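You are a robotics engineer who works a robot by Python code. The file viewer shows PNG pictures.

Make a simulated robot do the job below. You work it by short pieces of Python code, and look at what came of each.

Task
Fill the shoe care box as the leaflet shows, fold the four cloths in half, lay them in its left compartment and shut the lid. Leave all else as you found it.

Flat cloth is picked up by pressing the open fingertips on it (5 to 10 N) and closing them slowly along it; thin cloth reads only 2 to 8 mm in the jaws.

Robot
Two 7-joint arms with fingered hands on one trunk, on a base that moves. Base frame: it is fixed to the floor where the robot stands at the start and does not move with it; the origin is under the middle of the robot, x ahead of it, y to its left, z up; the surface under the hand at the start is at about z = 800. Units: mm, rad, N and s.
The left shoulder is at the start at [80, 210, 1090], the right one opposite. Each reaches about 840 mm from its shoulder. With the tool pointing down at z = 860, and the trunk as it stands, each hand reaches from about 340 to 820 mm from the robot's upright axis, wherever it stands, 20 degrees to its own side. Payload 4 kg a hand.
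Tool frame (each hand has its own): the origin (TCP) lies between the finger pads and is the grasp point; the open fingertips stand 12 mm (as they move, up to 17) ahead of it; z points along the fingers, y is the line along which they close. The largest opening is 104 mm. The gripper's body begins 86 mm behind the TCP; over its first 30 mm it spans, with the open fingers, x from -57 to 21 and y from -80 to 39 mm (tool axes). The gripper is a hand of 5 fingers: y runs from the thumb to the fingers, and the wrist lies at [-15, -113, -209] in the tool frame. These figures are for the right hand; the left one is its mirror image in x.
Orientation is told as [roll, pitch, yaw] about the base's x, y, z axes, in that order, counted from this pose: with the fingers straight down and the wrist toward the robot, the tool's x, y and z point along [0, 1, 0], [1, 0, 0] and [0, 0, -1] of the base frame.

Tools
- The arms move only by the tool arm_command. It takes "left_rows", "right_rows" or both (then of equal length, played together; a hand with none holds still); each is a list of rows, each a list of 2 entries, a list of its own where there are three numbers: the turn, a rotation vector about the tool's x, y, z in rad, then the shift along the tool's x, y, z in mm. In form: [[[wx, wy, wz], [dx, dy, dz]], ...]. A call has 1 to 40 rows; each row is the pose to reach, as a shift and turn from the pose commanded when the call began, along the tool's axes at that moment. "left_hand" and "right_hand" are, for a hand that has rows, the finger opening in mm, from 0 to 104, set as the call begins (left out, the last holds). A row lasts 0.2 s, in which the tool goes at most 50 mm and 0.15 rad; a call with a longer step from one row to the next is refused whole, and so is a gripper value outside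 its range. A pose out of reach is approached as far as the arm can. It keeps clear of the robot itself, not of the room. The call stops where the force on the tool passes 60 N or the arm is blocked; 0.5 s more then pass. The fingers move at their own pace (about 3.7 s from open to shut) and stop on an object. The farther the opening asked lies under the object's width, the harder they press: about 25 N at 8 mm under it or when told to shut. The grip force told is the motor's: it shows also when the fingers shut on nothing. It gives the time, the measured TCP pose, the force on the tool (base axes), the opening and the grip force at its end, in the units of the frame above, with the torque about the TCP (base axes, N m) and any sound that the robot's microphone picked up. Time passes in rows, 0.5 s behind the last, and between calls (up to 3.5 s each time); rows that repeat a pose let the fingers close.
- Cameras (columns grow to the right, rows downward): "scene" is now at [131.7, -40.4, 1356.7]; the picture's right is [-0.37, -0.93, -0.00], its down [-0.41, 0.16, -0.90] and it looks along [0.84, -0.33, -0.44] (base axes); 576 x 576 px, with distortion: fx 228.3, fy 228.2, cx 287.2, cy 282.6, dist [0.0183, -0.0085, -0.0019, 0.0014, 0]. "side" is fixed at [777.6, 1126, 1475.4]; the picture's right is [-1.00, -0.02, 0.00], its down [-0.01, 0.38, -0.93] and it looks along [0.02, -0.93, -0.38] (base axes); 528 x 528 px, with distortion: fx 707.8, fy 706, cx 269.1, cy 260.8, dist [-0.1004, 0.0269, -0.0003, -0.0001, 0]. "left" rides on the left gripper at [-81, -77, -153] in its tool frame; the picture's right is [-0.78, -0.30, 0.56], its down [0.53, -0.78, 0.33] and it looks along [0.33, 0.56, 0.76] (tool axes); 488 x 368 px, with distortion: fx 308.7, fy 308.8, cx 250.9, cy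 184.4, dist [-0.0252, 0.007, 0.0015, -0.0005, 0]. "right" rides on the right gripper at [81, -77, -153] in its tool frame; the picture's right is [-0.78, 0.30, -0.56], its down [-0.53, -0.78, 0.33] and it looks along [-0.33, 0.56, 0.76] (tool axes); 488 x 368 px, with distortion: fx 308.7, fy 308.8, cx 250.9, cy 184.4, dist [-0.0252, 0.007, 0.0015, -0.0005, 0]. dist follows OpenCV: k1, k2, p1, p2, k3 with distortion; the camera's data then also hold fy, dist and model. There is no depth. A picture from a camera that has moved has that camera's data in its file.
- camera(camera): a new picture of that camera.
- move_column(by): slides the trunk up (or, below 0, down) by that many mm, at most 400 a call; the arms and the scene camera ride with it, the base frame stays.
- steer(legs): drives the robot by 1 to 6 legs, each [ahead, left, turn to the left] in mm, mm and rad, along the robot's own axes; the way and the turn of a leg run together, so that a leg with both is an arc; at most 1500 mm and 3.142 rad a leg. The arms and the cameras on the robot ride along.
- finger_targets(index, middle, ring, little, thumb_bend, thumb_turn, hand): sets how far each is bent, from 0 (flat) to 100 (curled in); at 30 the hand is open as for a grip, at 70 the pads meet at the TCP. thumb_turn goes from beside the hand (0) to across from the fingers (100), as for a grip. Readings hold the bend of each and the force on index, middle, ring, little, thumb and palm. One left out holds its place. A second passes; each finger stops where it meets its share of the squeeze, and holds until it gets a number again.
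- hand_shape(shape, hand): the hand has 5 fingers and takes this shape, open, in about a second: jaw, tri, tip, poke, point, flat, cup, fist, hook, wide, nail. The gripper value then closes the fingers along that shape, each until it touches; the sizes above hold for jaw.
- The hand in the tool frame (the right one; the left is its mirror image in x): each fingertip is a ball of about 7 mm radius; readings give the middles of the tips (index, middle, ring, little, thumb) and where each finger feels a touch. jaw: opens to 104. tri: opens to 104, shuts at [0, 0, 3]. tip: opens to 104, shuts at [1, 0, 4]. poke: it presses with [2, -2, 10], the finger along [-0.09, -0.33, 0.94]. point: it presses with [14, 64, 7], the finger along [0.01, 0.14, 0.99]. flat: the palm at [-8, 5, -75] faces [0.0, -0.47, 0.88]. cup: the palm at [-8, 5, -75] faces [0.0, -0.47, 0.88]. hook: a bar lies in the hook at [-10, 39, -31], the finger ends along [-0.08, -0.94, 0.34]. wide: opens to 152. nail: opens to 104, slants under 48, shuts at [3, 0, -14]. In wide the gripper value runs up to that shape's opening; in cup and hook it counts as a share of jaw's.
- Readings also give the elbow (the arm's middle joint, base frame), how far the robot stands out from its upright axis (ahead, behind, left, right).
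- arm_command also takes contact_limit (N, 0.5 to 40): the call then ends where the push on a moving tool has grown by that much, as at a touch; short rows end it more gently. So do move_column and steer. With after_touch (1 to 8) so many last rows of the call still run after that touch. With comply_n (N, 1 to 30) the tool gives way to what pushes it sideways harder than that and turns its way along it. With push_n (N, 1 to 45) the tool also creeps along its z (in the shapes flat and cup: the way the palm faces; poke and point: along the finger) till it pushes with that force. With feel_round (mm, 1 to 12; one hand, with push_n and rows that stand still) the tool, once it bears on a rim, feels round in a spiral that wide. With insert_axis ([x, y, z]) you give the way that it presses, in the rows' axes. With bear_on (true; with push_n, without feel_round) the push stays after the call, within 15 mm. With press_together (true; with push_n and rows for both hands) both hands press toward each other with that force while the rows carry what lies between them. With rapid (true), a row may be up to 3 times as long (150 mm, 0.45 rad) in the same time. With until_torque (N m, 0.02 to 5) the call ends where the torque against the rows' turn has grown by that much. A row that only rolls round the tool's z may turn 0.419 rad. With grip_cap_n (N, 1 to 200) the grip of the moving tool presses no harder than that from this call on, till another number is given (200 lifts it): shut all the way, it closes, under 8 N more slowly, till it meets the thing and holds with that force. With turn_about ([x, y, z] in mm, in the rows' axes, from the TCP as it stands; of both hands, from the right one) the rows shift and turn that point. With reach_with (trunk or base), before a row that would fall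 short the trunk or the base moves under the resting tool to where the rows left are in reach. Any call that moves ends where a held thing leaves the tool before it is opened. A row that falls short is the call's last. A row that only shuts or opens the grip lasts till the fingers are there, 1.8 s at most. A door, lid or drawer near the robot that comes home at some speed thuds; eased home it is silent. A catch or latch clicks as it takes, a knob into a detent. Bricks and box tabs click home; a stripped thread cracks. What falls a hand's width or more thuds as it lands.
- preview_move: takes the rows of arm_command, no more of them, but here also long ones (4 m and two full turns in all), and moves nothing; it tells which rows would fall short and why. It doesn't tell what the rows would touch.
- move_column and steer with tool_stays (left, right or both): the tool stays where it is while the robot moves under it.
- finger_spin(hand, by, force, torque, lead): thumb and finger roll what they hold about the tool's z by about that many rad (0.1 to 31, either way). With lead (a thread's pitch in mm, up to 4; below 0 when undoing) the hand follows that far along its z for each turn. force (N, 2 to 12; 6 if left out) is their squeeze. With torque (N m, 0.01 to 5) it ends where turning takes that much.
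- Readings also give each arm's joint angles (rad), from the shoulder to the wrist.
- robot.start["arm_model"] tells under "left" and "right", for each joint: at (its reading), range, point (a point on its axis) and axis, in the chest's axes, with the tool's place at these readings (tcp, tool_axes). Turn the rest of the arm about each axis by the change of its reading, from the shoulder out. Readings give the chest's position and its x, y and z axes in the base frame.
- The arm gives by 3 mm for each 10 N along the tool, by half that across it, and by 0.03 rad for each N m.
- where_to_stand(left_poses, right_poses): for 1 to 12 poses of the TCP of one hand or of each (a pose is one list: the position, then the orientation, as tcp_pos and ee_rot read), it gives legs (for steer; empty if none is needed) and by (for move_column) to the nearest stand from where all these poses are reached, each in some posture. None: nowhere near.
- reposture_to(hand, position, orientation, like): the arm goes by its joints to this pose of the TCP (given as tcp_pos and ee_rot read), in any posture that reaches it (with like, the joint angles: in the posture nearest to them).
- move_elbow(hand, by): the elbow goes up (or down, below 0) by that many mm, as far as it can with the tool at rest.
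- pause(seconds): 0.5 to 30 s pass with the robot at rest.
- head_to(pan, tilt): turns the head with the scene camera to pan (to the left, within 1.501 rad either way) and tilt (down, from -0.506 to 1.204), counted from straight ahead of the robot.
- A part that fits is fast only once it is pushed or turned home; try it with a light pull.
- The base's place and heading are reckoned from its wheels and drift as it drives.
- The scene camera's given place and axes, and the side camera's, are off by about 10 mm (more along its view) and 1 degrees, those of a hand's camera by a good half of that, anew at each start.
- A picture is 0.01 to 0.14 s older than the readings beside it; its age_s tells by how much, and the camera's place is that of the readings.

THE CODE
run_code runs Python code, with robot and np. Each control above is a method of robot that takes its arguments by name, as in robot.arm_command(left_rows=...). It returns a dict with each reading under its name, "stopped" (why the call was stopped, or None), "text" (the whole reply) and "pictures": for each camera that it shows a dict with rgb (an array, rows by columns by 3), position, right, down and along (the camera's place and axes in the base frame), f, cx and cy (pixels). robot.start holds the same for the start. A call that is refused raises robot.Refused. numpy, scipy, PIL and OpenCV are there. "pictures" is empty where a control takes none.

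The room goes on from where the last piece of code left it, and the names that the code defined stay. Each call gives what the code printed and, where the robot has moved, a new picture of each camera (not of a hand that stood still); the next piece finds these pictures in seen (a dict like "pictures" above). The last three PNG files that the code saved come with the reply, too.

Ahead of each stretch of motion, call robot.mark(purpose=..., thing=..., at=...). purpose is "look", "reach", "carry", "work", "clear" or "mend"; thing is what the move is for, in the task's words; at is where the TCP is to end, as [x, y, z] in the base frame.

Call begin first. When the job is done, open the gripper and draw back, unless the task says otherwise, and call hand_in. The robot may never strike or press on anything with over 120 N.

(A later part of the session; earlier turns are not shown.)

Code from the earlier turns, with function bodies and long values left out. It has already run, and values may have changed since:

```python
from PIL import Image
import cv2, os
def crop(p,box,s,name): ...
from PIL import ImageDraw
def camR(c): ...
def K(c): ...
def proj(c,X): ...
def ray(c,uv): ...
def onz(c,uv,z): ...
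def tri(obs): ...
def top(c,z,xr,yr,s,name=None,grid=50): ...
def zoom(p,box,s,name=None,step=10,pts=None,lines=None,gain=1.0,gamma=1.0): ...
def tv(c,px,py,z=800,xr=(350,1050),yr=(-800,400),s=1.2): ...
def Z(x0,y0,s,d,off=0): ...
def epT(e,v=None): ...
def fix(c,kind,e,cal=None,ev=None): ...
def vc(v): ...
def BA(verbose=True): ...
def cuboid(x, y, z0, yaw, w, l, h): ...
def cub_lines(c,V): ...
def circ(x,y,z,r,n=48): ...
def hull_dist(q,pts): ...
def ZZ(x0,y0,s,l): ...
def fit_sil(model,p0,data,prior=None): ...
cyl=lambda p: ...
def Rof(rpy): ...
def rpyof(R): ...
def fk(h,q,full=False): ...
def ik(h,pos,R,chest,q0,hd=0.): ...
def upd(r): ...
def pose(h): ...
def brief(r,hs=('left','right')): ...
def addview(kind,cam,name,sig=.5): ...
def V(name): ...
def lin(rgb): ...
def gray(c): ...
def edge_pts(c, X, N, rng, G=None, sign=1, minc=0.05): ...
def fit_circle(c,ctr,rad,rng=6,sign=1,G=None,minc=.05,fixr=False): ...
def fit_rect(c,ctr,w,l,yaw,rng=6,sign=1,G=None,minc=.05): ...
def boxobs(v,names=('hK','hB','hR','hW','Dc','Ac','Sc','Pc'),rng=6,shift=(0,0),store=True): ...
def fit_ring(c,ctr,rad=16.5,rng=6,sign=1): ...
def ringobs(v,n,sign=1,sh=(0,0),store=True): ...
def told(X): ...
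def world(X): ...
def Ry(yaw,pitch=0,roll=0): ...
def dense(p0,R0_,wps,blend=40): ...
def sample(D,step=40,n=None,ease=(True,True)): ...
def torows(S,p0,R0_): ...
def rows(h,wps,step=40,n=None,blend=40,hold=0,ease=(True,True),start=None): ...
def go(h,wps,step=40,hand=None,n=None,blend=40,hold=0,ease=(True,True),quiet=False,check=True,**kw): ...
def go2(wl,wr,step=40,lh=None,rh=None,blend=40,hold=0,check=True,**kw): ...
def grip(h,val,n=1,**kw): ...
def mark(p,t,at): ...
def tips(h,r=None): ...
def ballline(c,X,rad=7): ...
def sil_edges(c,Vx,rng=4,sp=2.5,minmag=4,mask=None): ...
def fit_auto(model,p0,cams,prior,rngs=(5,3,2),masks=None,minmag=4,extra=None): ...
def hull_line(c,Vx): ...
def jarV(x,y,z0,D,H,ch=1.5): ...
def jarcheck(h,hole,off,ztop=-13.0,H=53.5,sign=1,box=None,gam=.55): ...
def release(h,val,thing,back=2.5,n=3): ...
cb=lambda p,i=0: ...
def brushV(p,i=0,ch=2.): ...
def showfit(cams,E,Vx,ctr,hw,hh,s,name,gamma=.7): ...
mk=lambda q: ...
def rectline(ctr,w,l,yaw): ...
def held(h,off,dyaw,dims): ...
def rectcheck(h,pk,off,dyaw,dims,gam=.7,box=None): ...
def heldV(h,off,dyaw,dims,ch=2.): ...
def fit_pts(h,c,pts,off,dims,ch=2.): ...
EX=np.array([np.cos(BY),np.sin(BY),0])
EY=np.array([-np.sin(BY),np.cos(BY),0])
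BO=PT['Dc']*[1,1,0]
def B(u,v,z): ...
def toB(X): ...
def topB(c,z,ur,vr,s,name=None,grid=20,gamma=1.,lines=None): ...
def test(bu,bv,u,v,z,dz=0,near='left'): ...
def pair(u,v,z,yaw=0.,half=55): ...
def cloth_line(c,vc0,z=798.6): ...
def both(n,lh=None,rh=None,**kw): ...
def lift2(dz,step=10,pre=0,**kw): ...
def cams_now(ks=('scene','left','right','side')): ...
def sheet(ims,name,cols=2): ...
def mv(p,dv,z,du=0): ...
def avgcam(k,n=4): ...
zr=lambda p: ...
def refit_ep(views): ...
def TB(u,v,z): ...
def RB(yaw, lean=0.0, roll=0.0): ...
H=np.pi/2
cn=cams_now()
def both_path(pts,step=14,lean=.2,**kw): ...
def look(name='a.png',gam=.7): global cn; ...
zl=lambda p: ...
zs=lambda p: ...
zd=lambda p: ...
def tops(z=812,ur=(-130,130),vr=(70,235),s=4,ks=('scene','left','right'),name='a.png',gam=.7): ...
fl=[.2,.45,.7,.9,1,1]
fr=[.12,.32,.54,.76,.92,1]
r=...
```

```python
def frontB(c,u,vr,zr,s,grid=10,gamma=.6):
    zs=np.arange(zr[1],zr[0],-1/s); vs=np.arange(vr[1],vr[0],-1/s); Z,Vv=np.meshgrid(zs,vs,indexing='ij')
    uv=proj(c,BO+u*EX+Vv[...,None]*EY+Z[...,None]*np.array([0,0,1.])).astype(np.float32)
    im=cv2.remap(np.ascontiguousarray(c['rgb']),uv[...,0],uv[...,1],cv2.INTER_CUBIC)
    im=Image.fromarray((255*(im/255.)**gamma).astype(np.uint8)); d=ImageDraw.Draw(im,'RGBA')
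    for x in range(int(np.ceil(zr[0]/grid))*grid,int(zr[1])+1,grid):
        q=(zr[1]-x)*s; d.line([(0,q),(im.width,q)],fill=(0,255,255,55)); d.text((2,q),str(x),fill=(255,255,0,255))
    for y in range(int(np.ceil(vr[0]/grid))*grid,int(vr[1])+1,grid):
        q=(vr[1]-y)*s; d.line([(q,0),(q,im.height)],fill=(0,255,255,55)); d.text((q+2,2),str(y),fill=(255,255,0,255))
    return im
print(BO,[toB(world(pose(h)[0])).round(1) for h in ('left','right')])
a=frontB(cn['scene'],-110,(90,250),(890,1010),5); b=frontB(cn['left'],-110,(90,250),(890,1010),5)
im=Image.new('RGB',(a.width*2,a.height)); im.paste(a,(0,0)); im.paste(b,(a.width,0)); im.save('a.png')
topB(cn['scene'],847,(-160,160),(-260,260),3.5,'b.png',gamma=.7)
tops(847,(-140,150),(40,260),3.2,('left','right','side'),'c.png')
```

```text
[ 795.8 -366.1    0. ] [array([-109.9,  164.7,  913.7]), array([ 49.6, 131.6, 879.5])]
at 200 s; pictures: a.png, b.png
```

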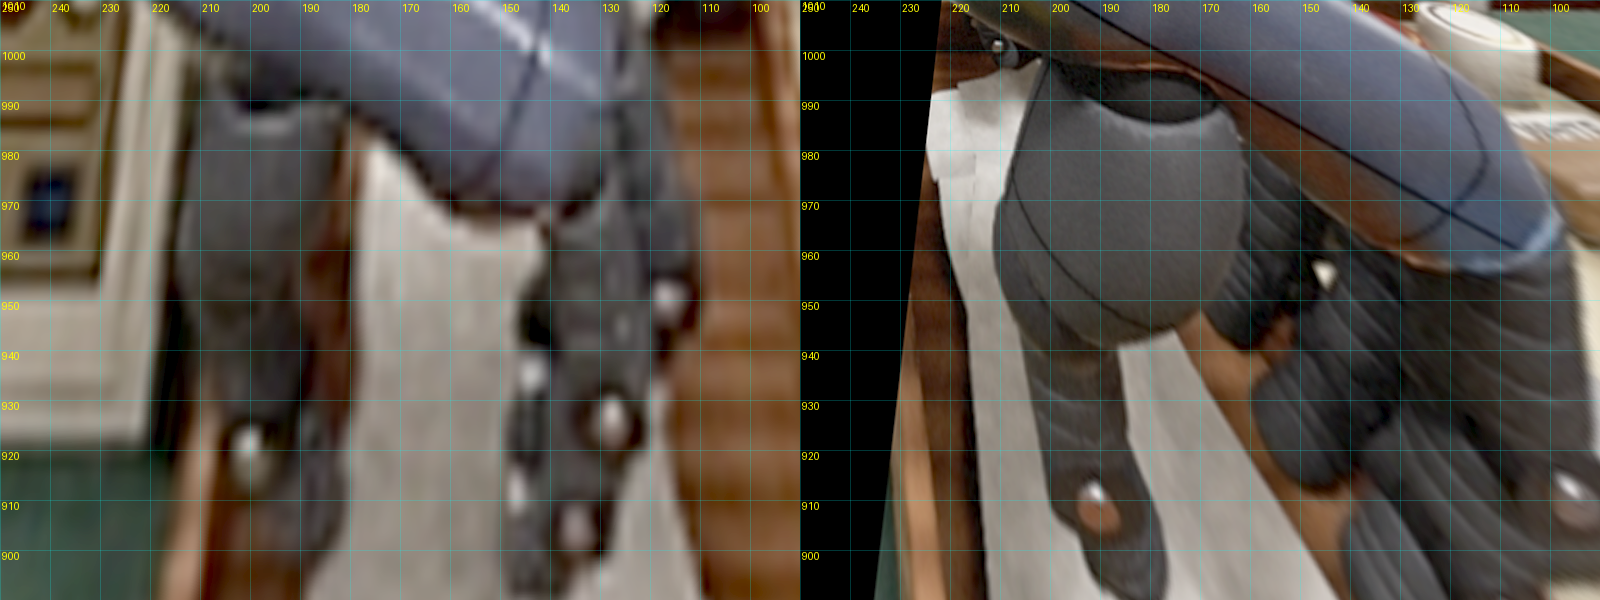

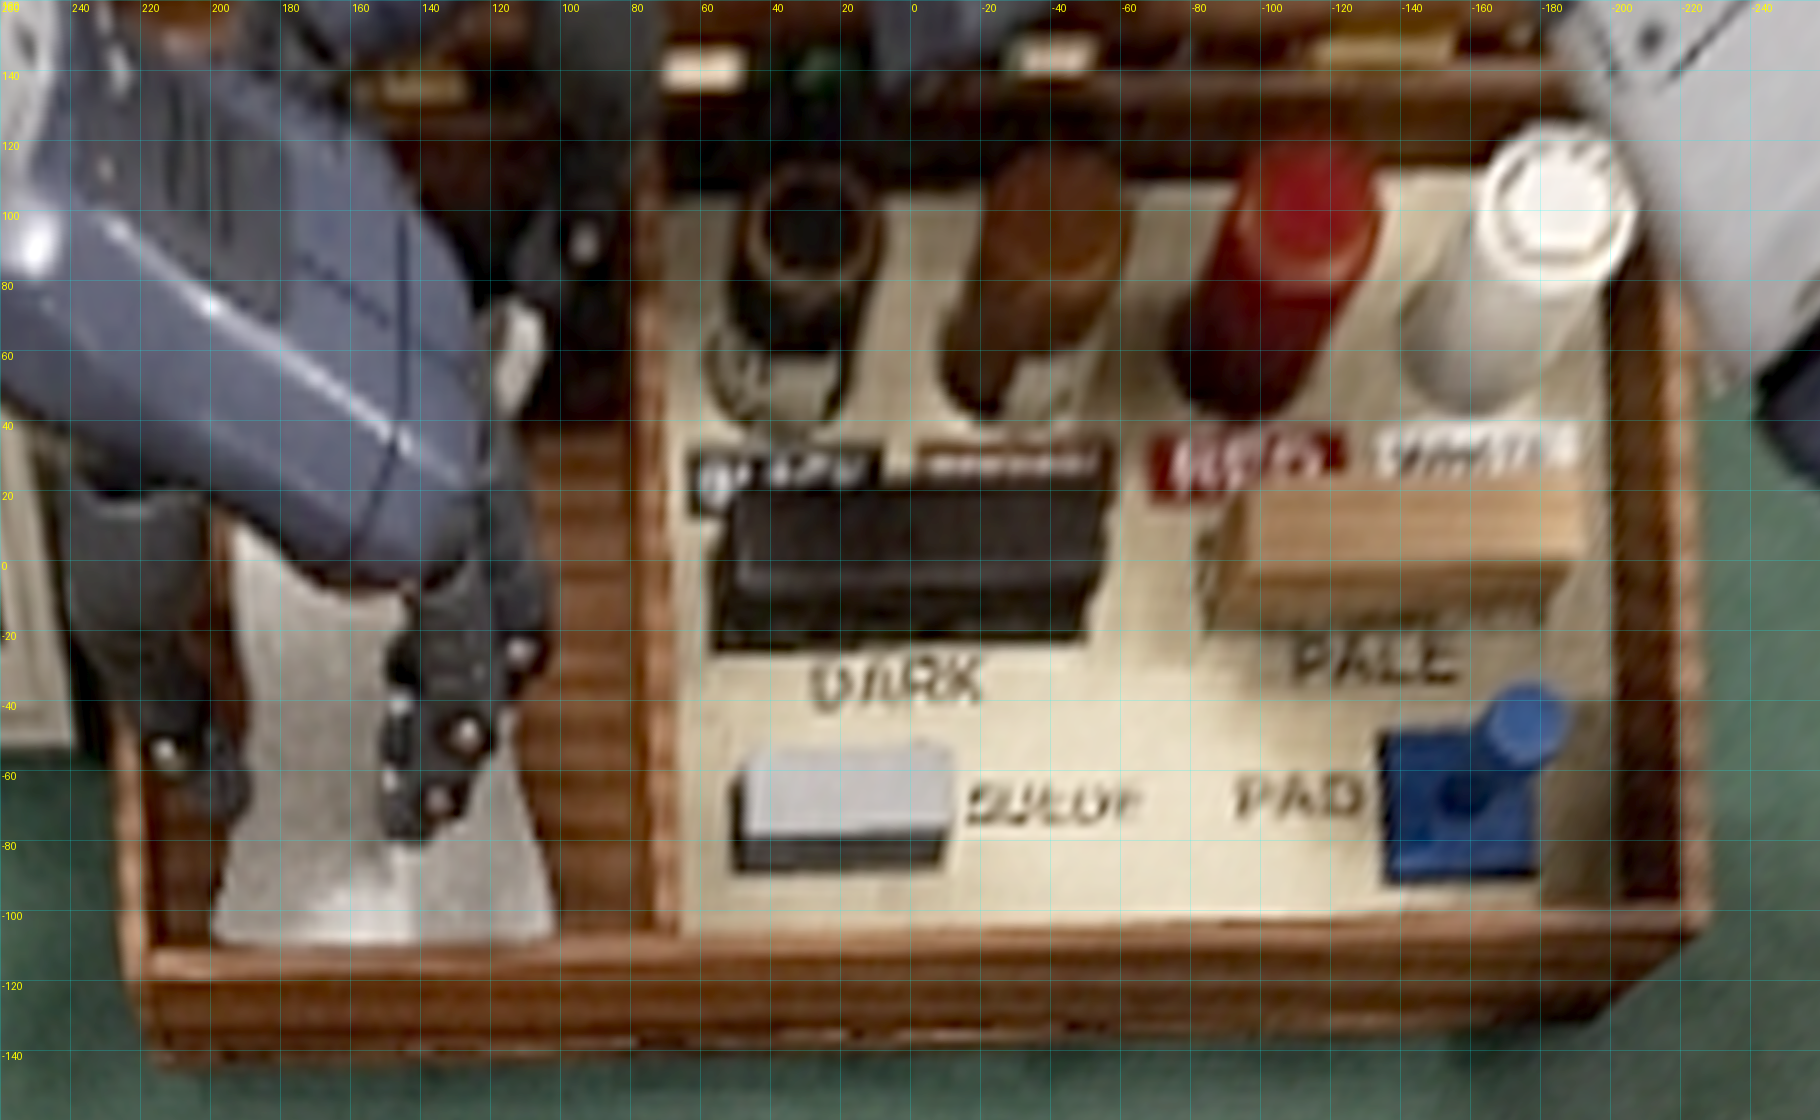

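```python
mark('mend','white cloth',TB(59,124,824))
go('right',[(TB(59,124,845),RB(H,.15),10),(TB(59,124,824),RB(H,.15))],step=18,hand=23)
print(toB(world(pose('right')[0])).round(1))
look('b.png')
```

```text
rows 6
t 201.1 stopped None base [277.9, -181.1, -0.093] chest [279.4, -184.4, 1094.0]
  right [865.3, -249.1, 823.8] [-0.15, -0.007, 1.487] F [-0.4, -1.0, 2.2] T [-0.06, 0.02, 0.1] open 23.2 grip 0.0 jaw ff [0.1, 0.0, 0.0, 0.1, 0.1, 0.0]
    tips [[6.4, 19.2, 4.5], [-10.8, 18.2, 4.3], [-28.2, 19.2, 0.5], [-43.1, 20.9, -11.6], [1.1, -19.4, 2.8]] q [0.328, 1.281, -1.292, 1.023, 1.649, -1.164, -1.07] elb [591.0, -534.0, 1003.0]
  > right joints allow a turn about the tool's z of: [1.396, -0.873]
[ 59.4 124.1 823.8]
at 201 s; pictures: scene, right, side, b.png
```

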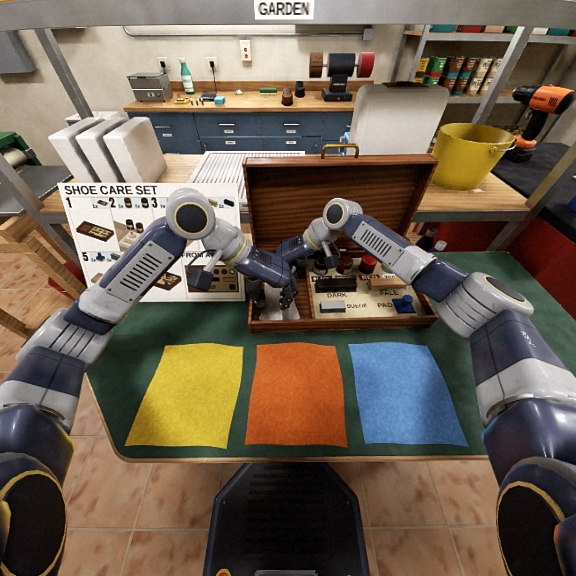

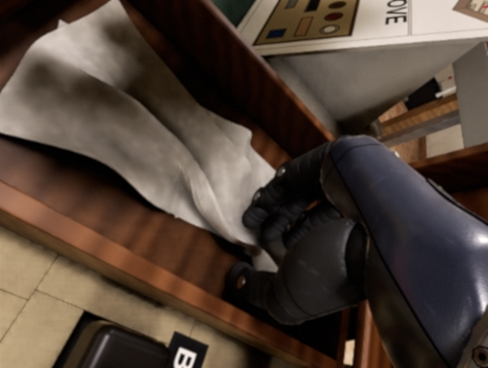

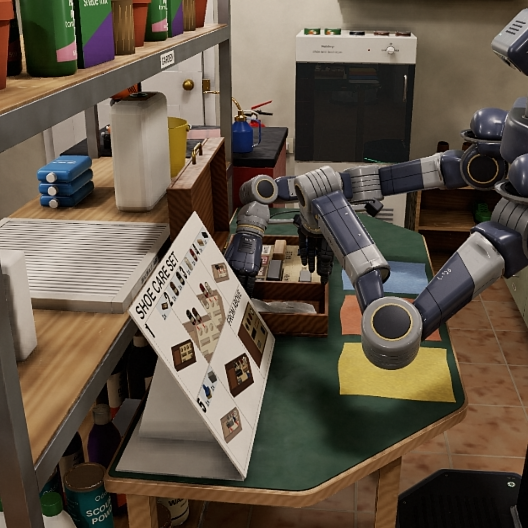

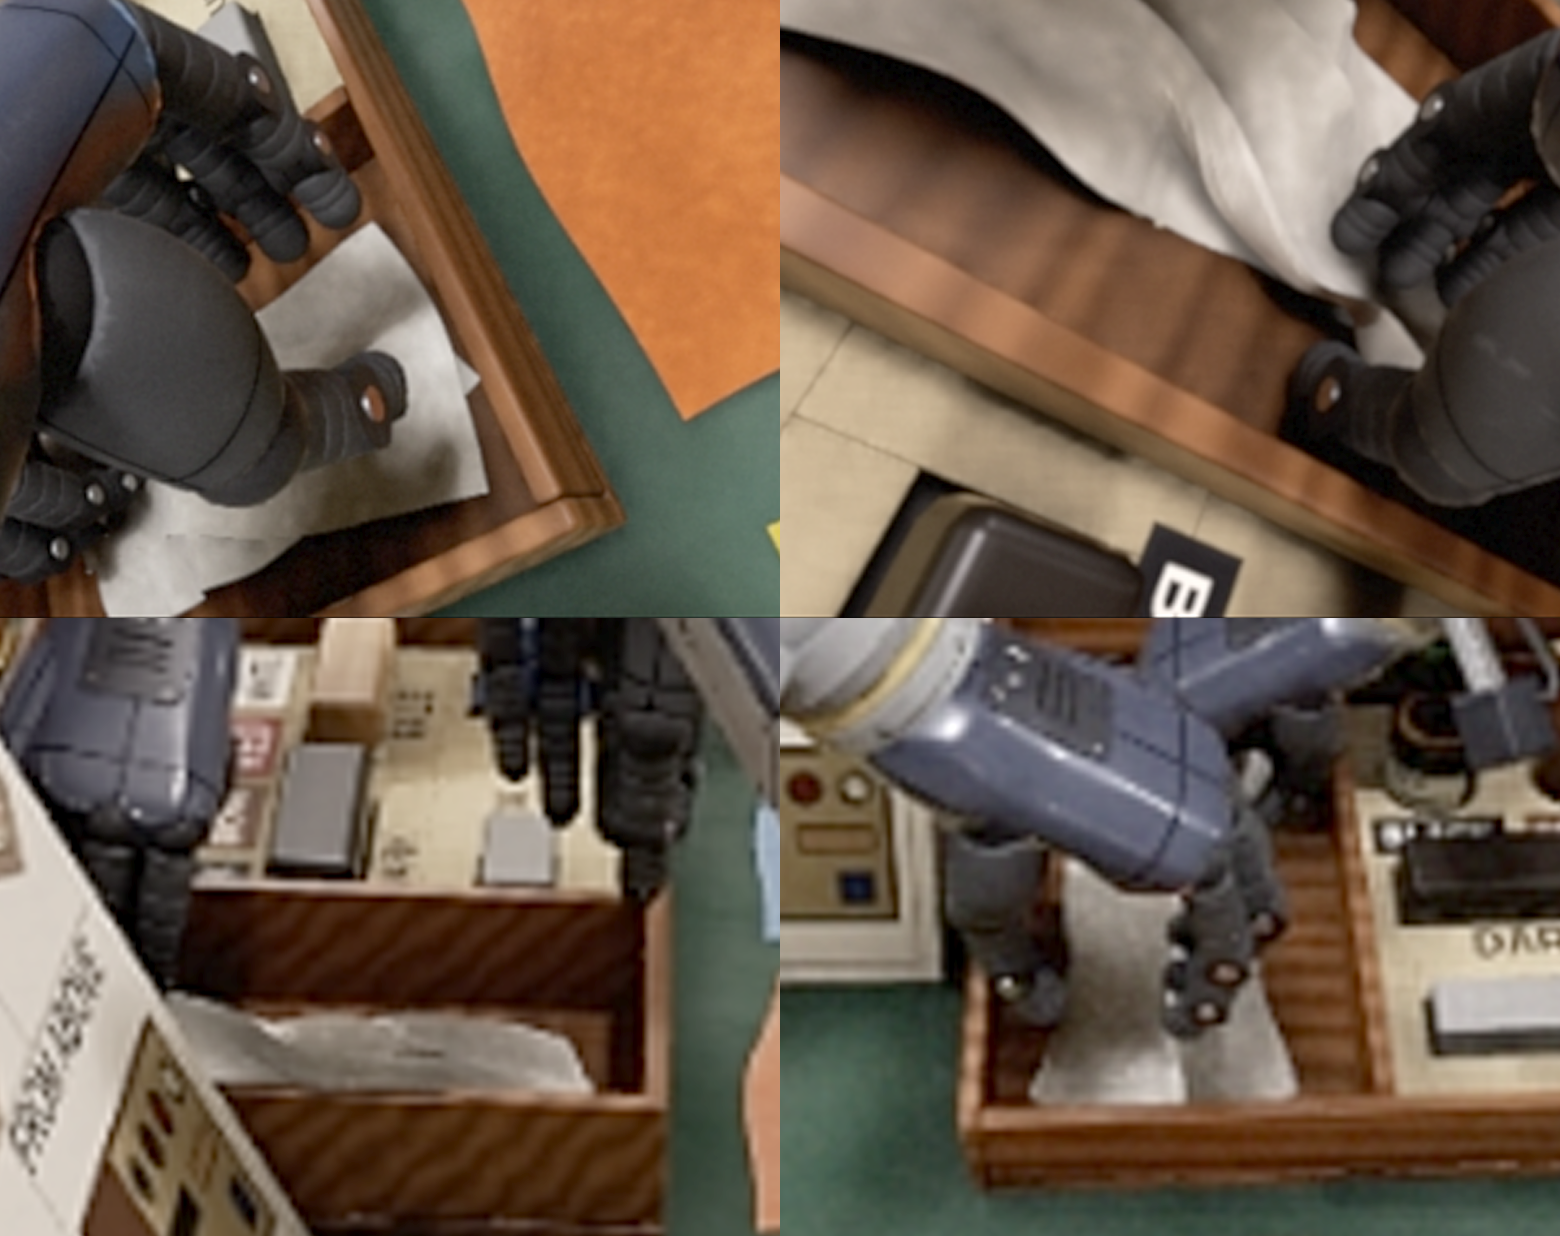

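```python
grip('right',0,n=3,grip_cap_n=12)
mark('mend','white cloth',TB(59,140,832))
go('right',[(TB(59,128,832),RB(H,.15),6),(TB(59,142,832),RB(H,.15))],step=7)
print(toB(world(pose('right')[0])).round(1))
look('b.png'); tops()
```

```text
t 203.3 stopped None base [277.9, -181.1, -0.093] chest [279.1, -184.3, 1094.0]
  right [865.2, -249.0, 824.8] [-0.15, -0.007, 1.487] F [-0.3, -1.1, 4.5] T [-0.06, 0.02, 0.1] open 0.0 grip 12.1 jaw ff [0.0, 0.1, 0.0, 0.0, 0.0, 0.0]
    tips [[6.6, 3.5, 3.5], [-11.5, 3.9, 2.9], [-28.4, -1.1, 1.2], [-43.5, 0.7, -12.8], [0.0, -9.5, 4.2]] q [0.328, 1.283, -1.29, 1.023, 1.649, -1.164, -1.068] elb [591.0, -534.0, 1004.0]
  > right joints allow a turn about the tool's z of: [1.396, -0.873]
rows 6
t 204.9 stopped None base [277.9, -181.1, -0.093] chest [279.3, -184.3, 1094.7]
  right [866.6, -231.5, 830.8] [-0.15, 0.002, 1.487] F [0.2, -1.1, 3.0] T [-0.07, 0.12, 0.24] open 0.0 grip 11.7 jaw ff [0.0, 0.0, 0.0, 0.1, 0.0, 0.0]
    tips [[6.4, 4.3, 3.6], [-10.1, 2.6, 3.7], [-28.4, -1.1, 1.2], [-43.5, 0.7, -12.8], [-1.2, -7.6, 3.5]] q [0.284, 1.312, -1.309, 1.005, 1.66, -1.15, -1.033] elb [599.0, -523.0, 1012.9]
  > right joints allow a turn about the tool's z of: [1.222, -0.873]
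[ 59.2 141.7 830.8]
at 205 s; pictures: scene, right, side, b.png, a.png
```

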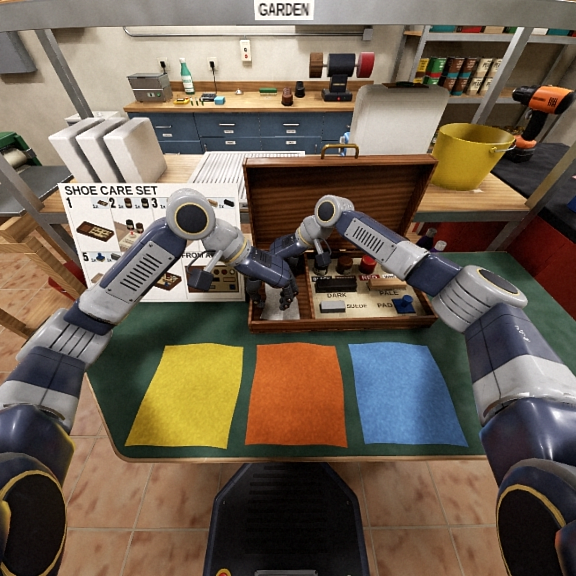

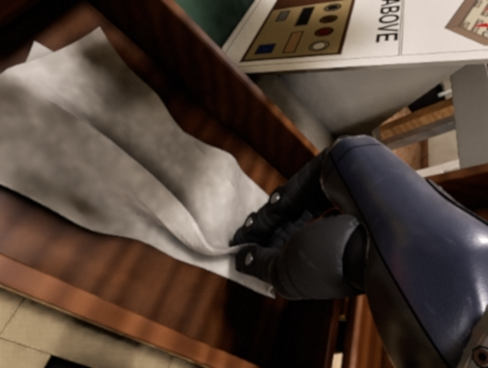

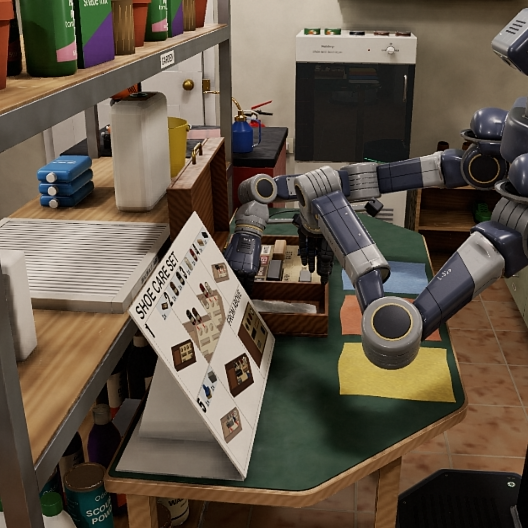

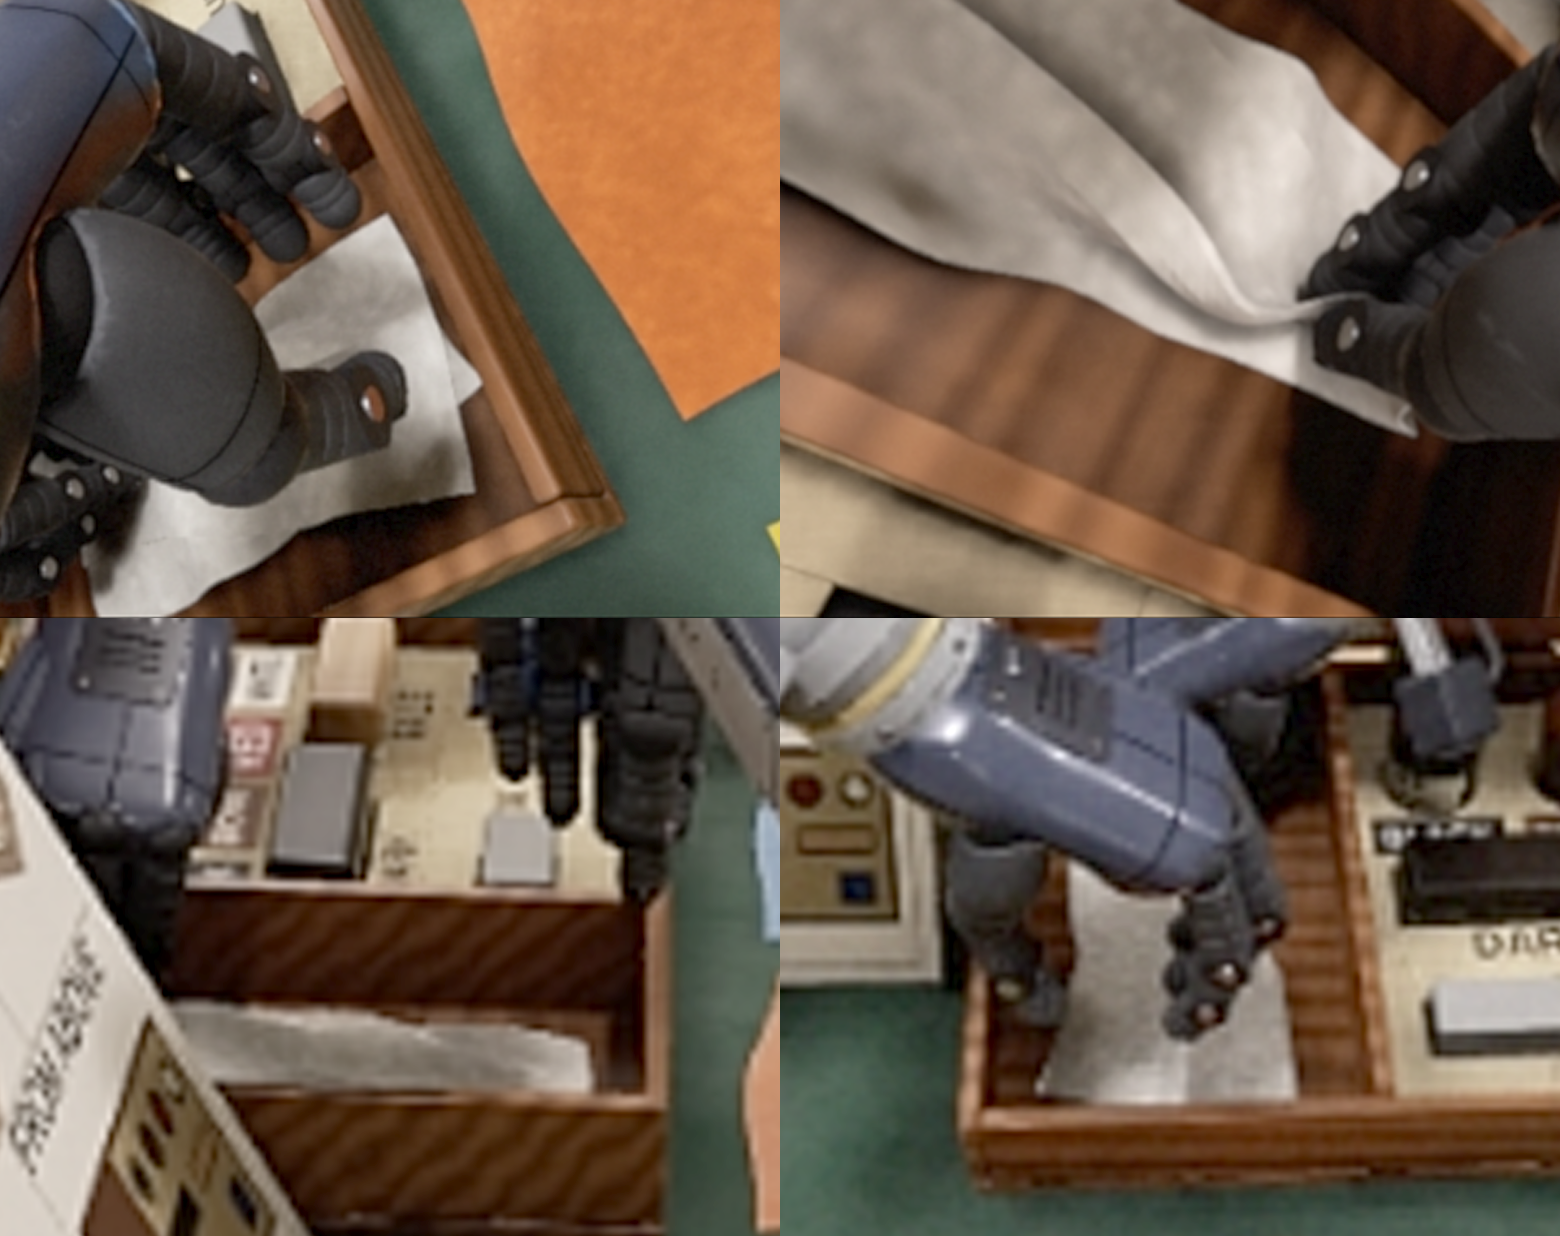

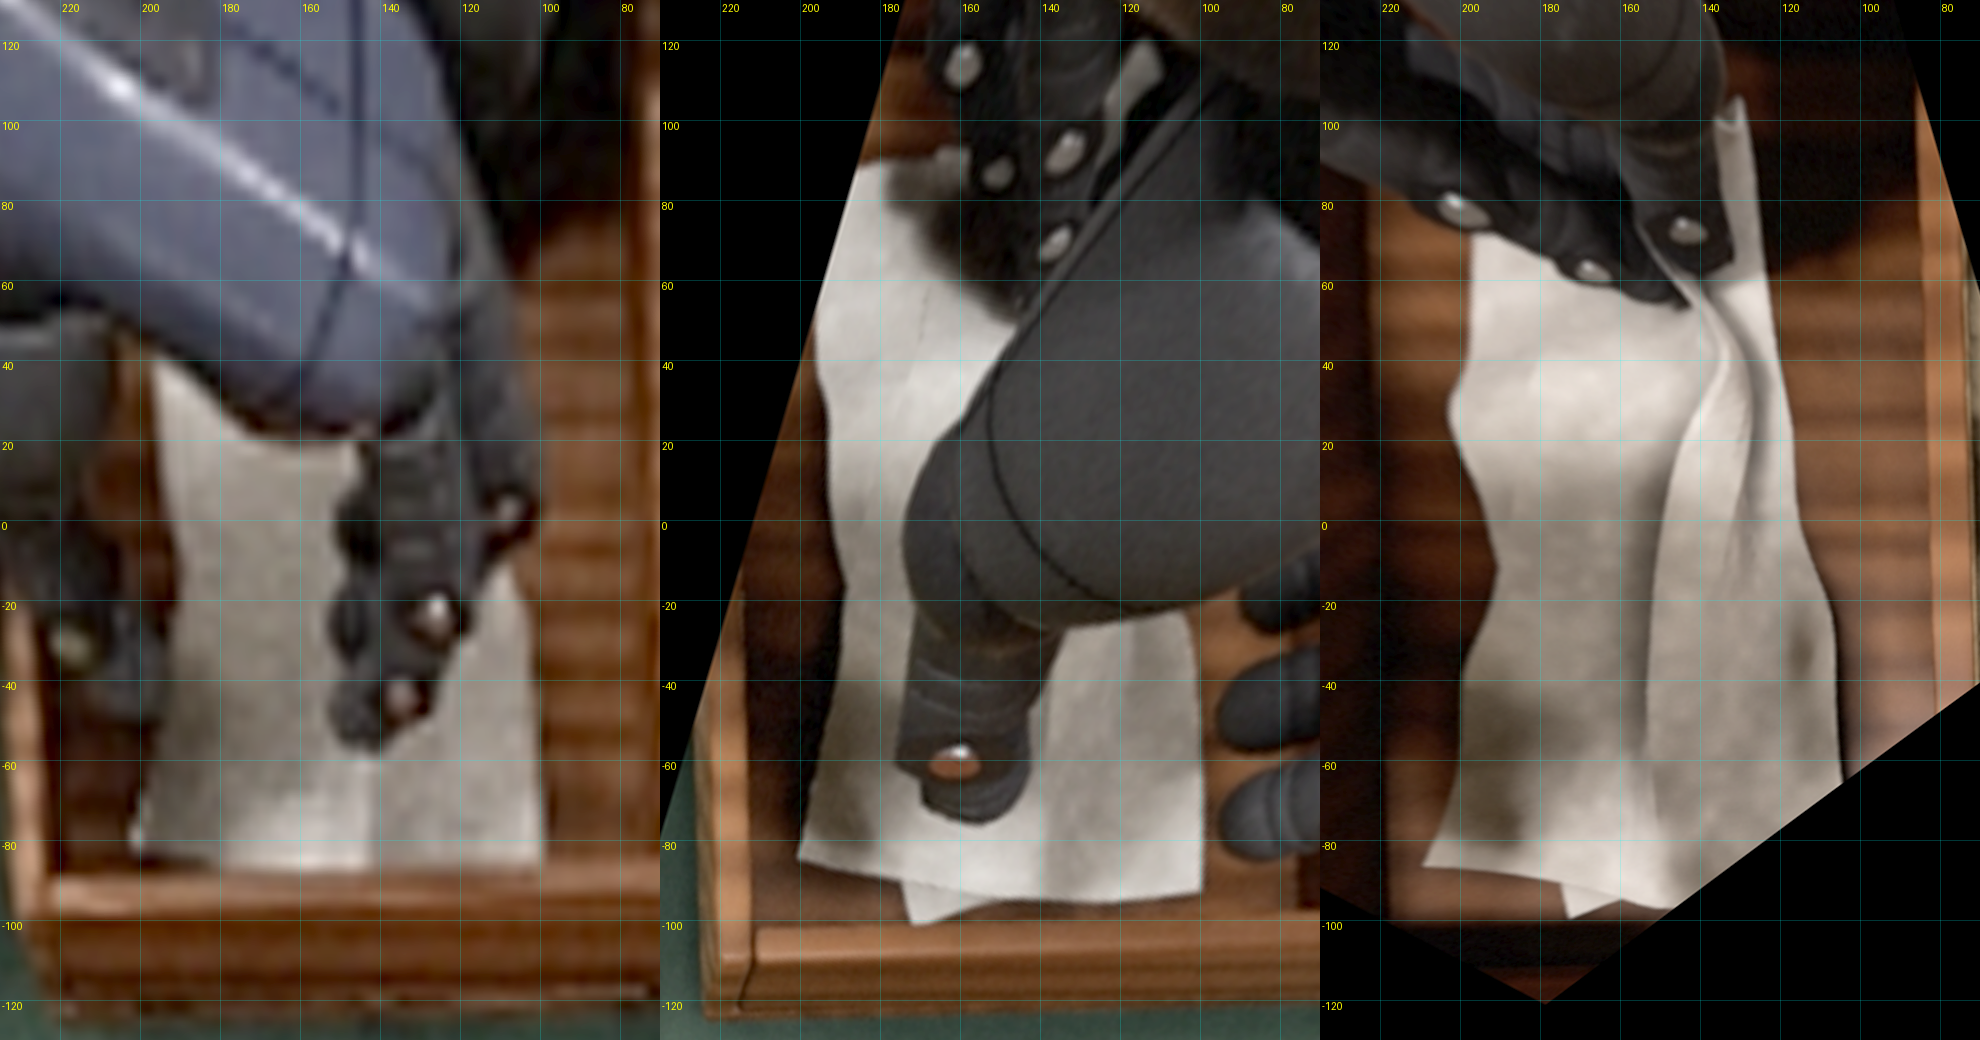

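```python
mark('mend','white cloth',TB(57,170,826))
go('right',[(TB(58,156,858),RB(H,.15,-.1),12),(TB(57,190,864),RB(H,.15,-.22),10),(TB(57,183,846),RB(H,.15,-.22))],step=12)
print(toB(world(pose('right')[0])).round(1))
look('b.png'); tops()
```

```text
rows 10
t 207.1 stopped None base [277.9, -181.1, -0.093] chest [279.4, -184.3, 1094.2]
  right [867.7, -190.4, 846.1] [-0.152, -0.218, 1.489] F [-1.6, -0.4, 2.2] T [-0.15, -0.01, 0.07] open 0.0 grip 12.5 jaw ff [0.0, 0.1, 0.1, 0.0, 0.0, 0.0]
    tips [[5.5, 3.5, 3.5], [-10.1, 2.6, 3.7], [-28.4, -1.1, 1.2], [-43.5, 0.7, -12.8], [-1.2, -7.6, 3.5]] q [0.278, 1.23, -1.215, 1.012, 1.749, -1.065, -1.107] elb [593.0, -518.0, 988.0]
  > right joints allow a turn about the tool's z of: [1.047, -0.873]
[ 56.9 182.8 846.1]
at 207 s; pictures: scene, right, side, b.png, a.png
```

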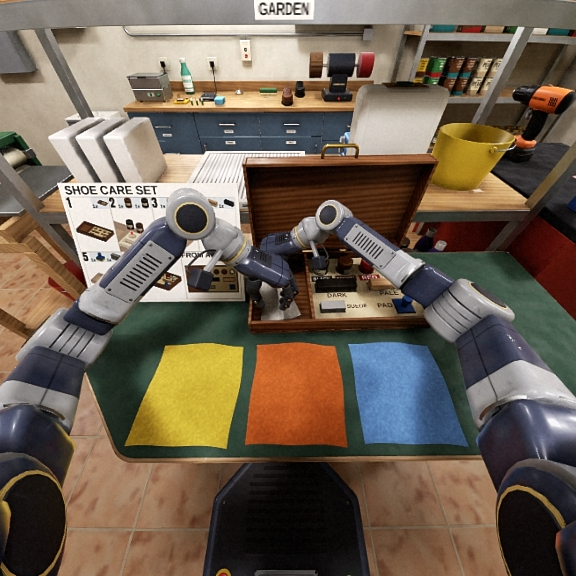

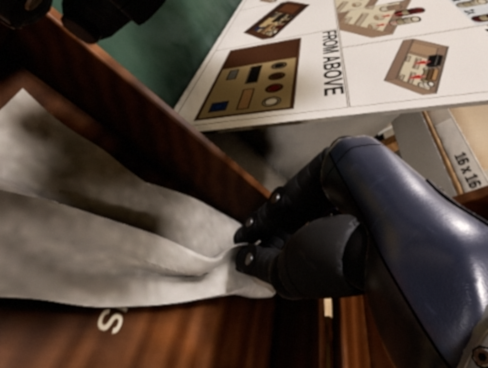

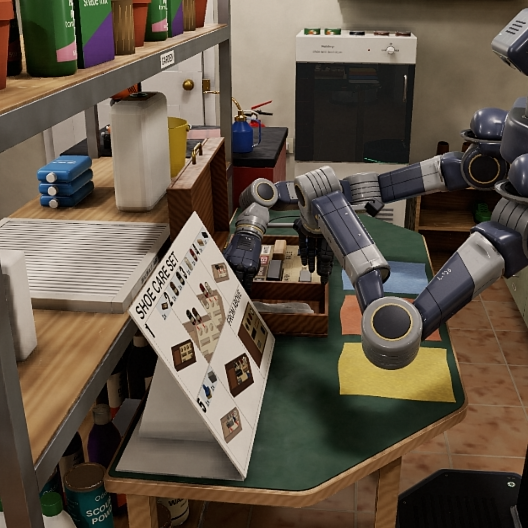

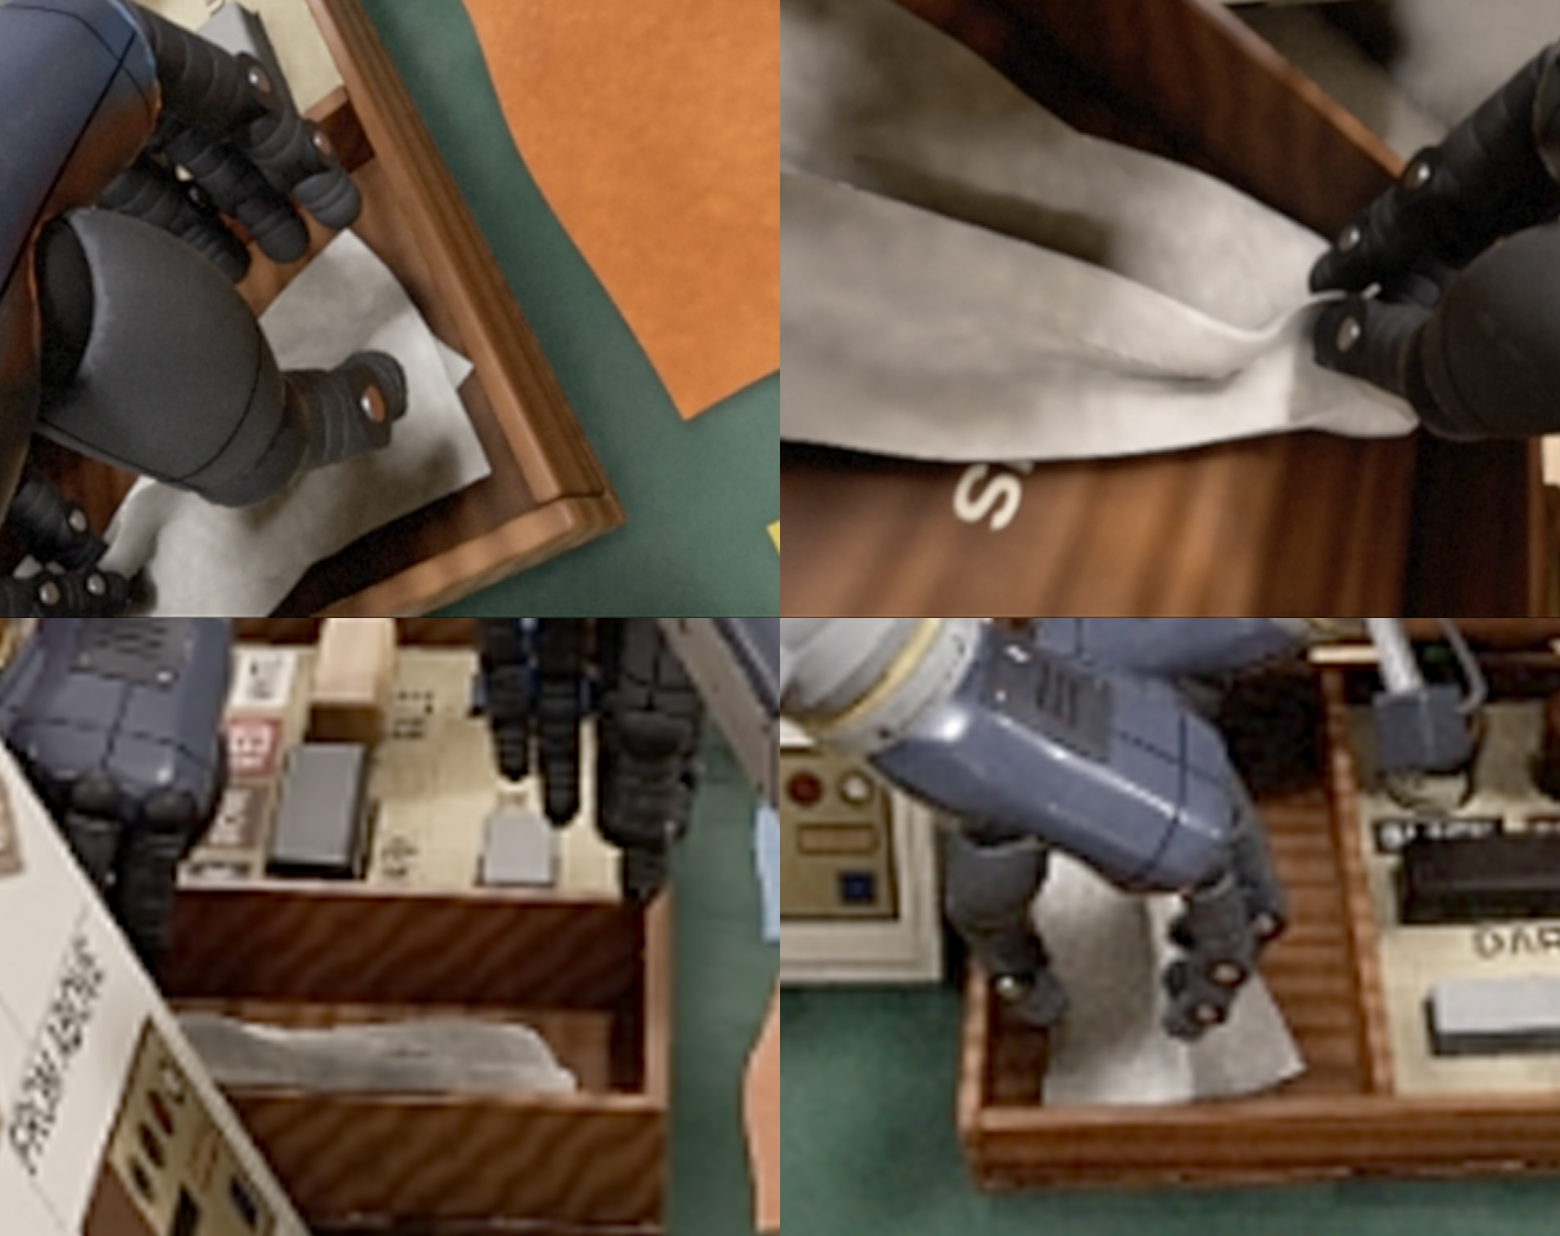

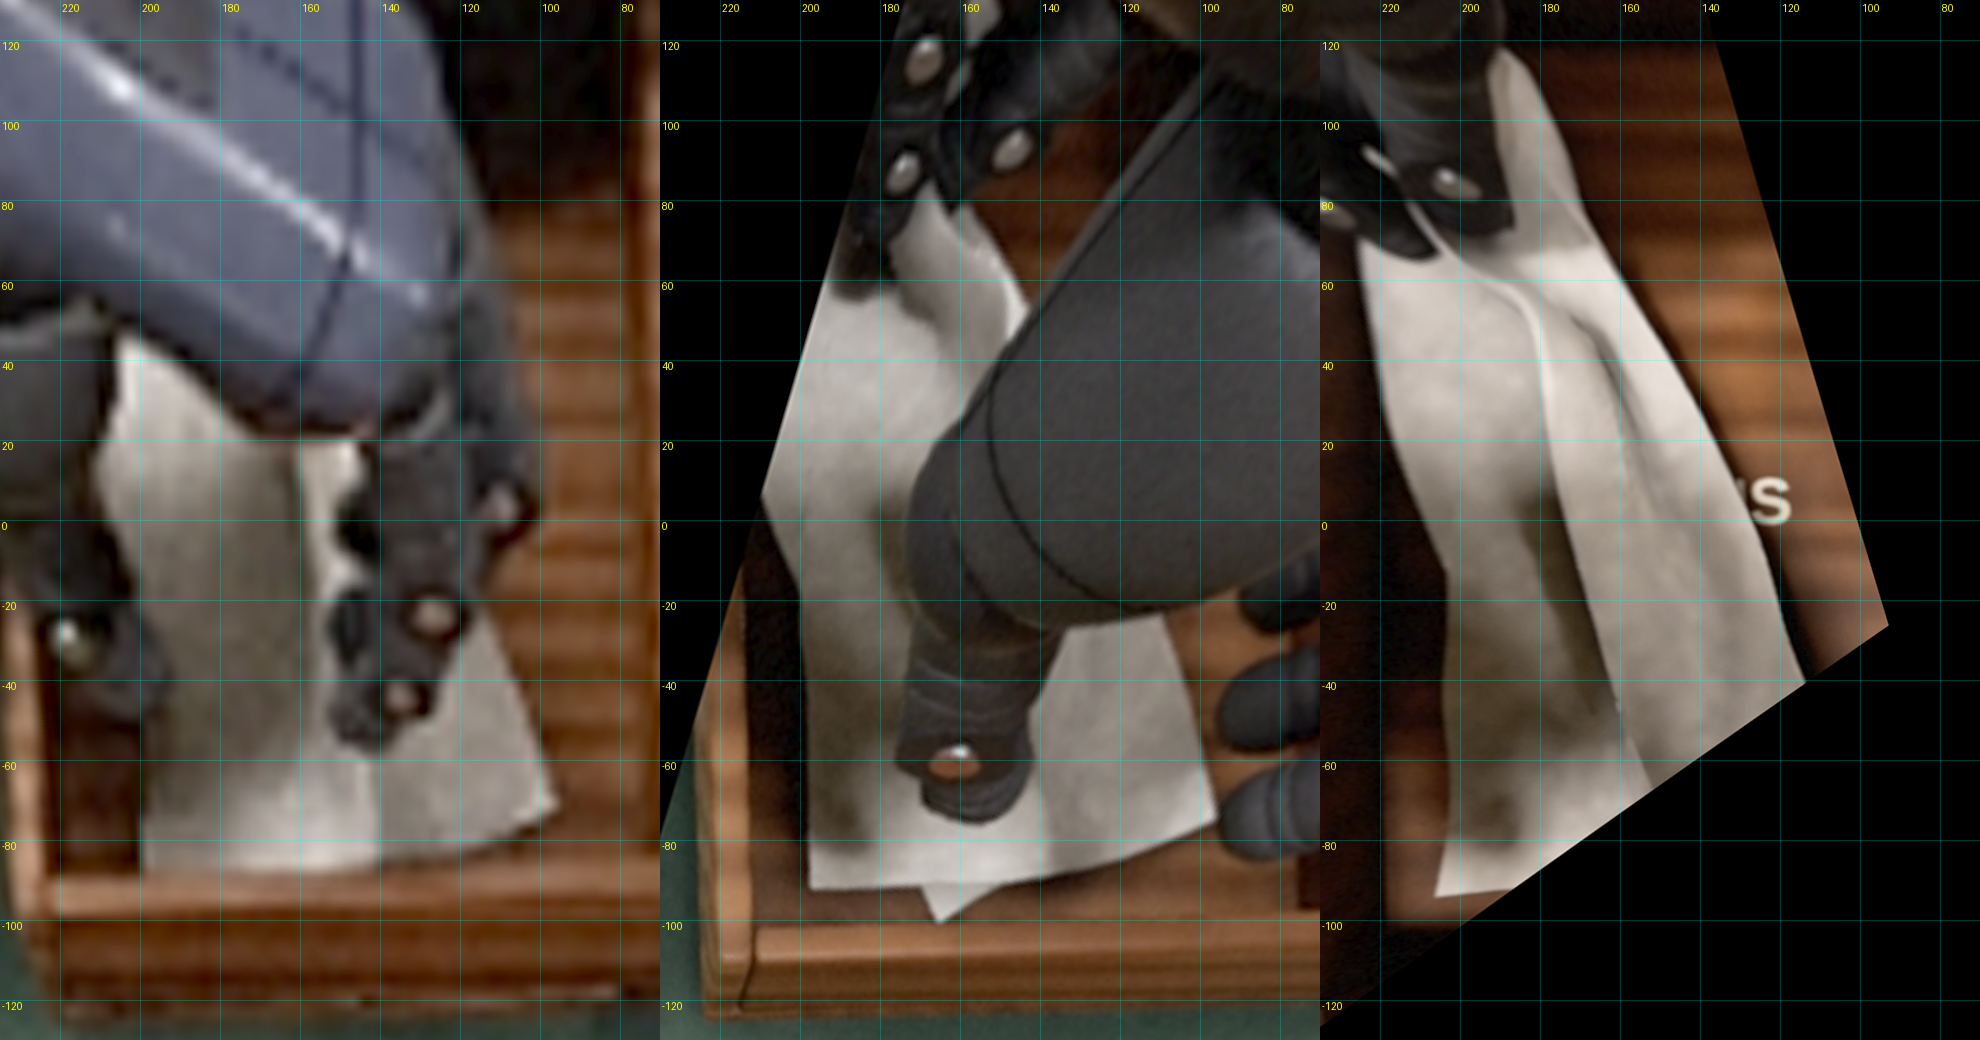

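```python
mark('mend','white cloth',TB(-62,146,826))
go('left',[(TB(-64,147,872),RB(-H),25),(TB(-62,146,826),RB(-H))],step=26,hand=36)
print(toB(world(pose('left')[0])).round(1))
look('b.png')
```

```text
rows 7
t 208.9 stopped None base [277.9, -181.1, -0.093] chest [279.4, -184.4, 1093.4]
  left [745.5, -217.0, 825.1] [-0.002, 0.004, -1.66] F [-1.7, -0.2, 1.8] T [0.21, -0.37, -0.12] open 33.6 grip 0.2 jaw ff [0.0, 0.0, 0.1, 0.1, 0.1, 0.0]
    tips [[-5.3, 24.6, 3.9], [11.9, 25.2, 3.3], [26.7, 25.4, 0.0], [42.0, 26.4, -11.7], [0.3, -25.7, 3.2]] q [0.447, 1.03, -1.136, 1.478, 1.391, -1.408, -0.73] elb [604.0, 124.0, 932.0]
  > left joints allow a turn about the tool's z of: [1.222, -3.142]
[-62.7 146.  825.1]
at 209 s; pictures: scene, left, side, b.png
```

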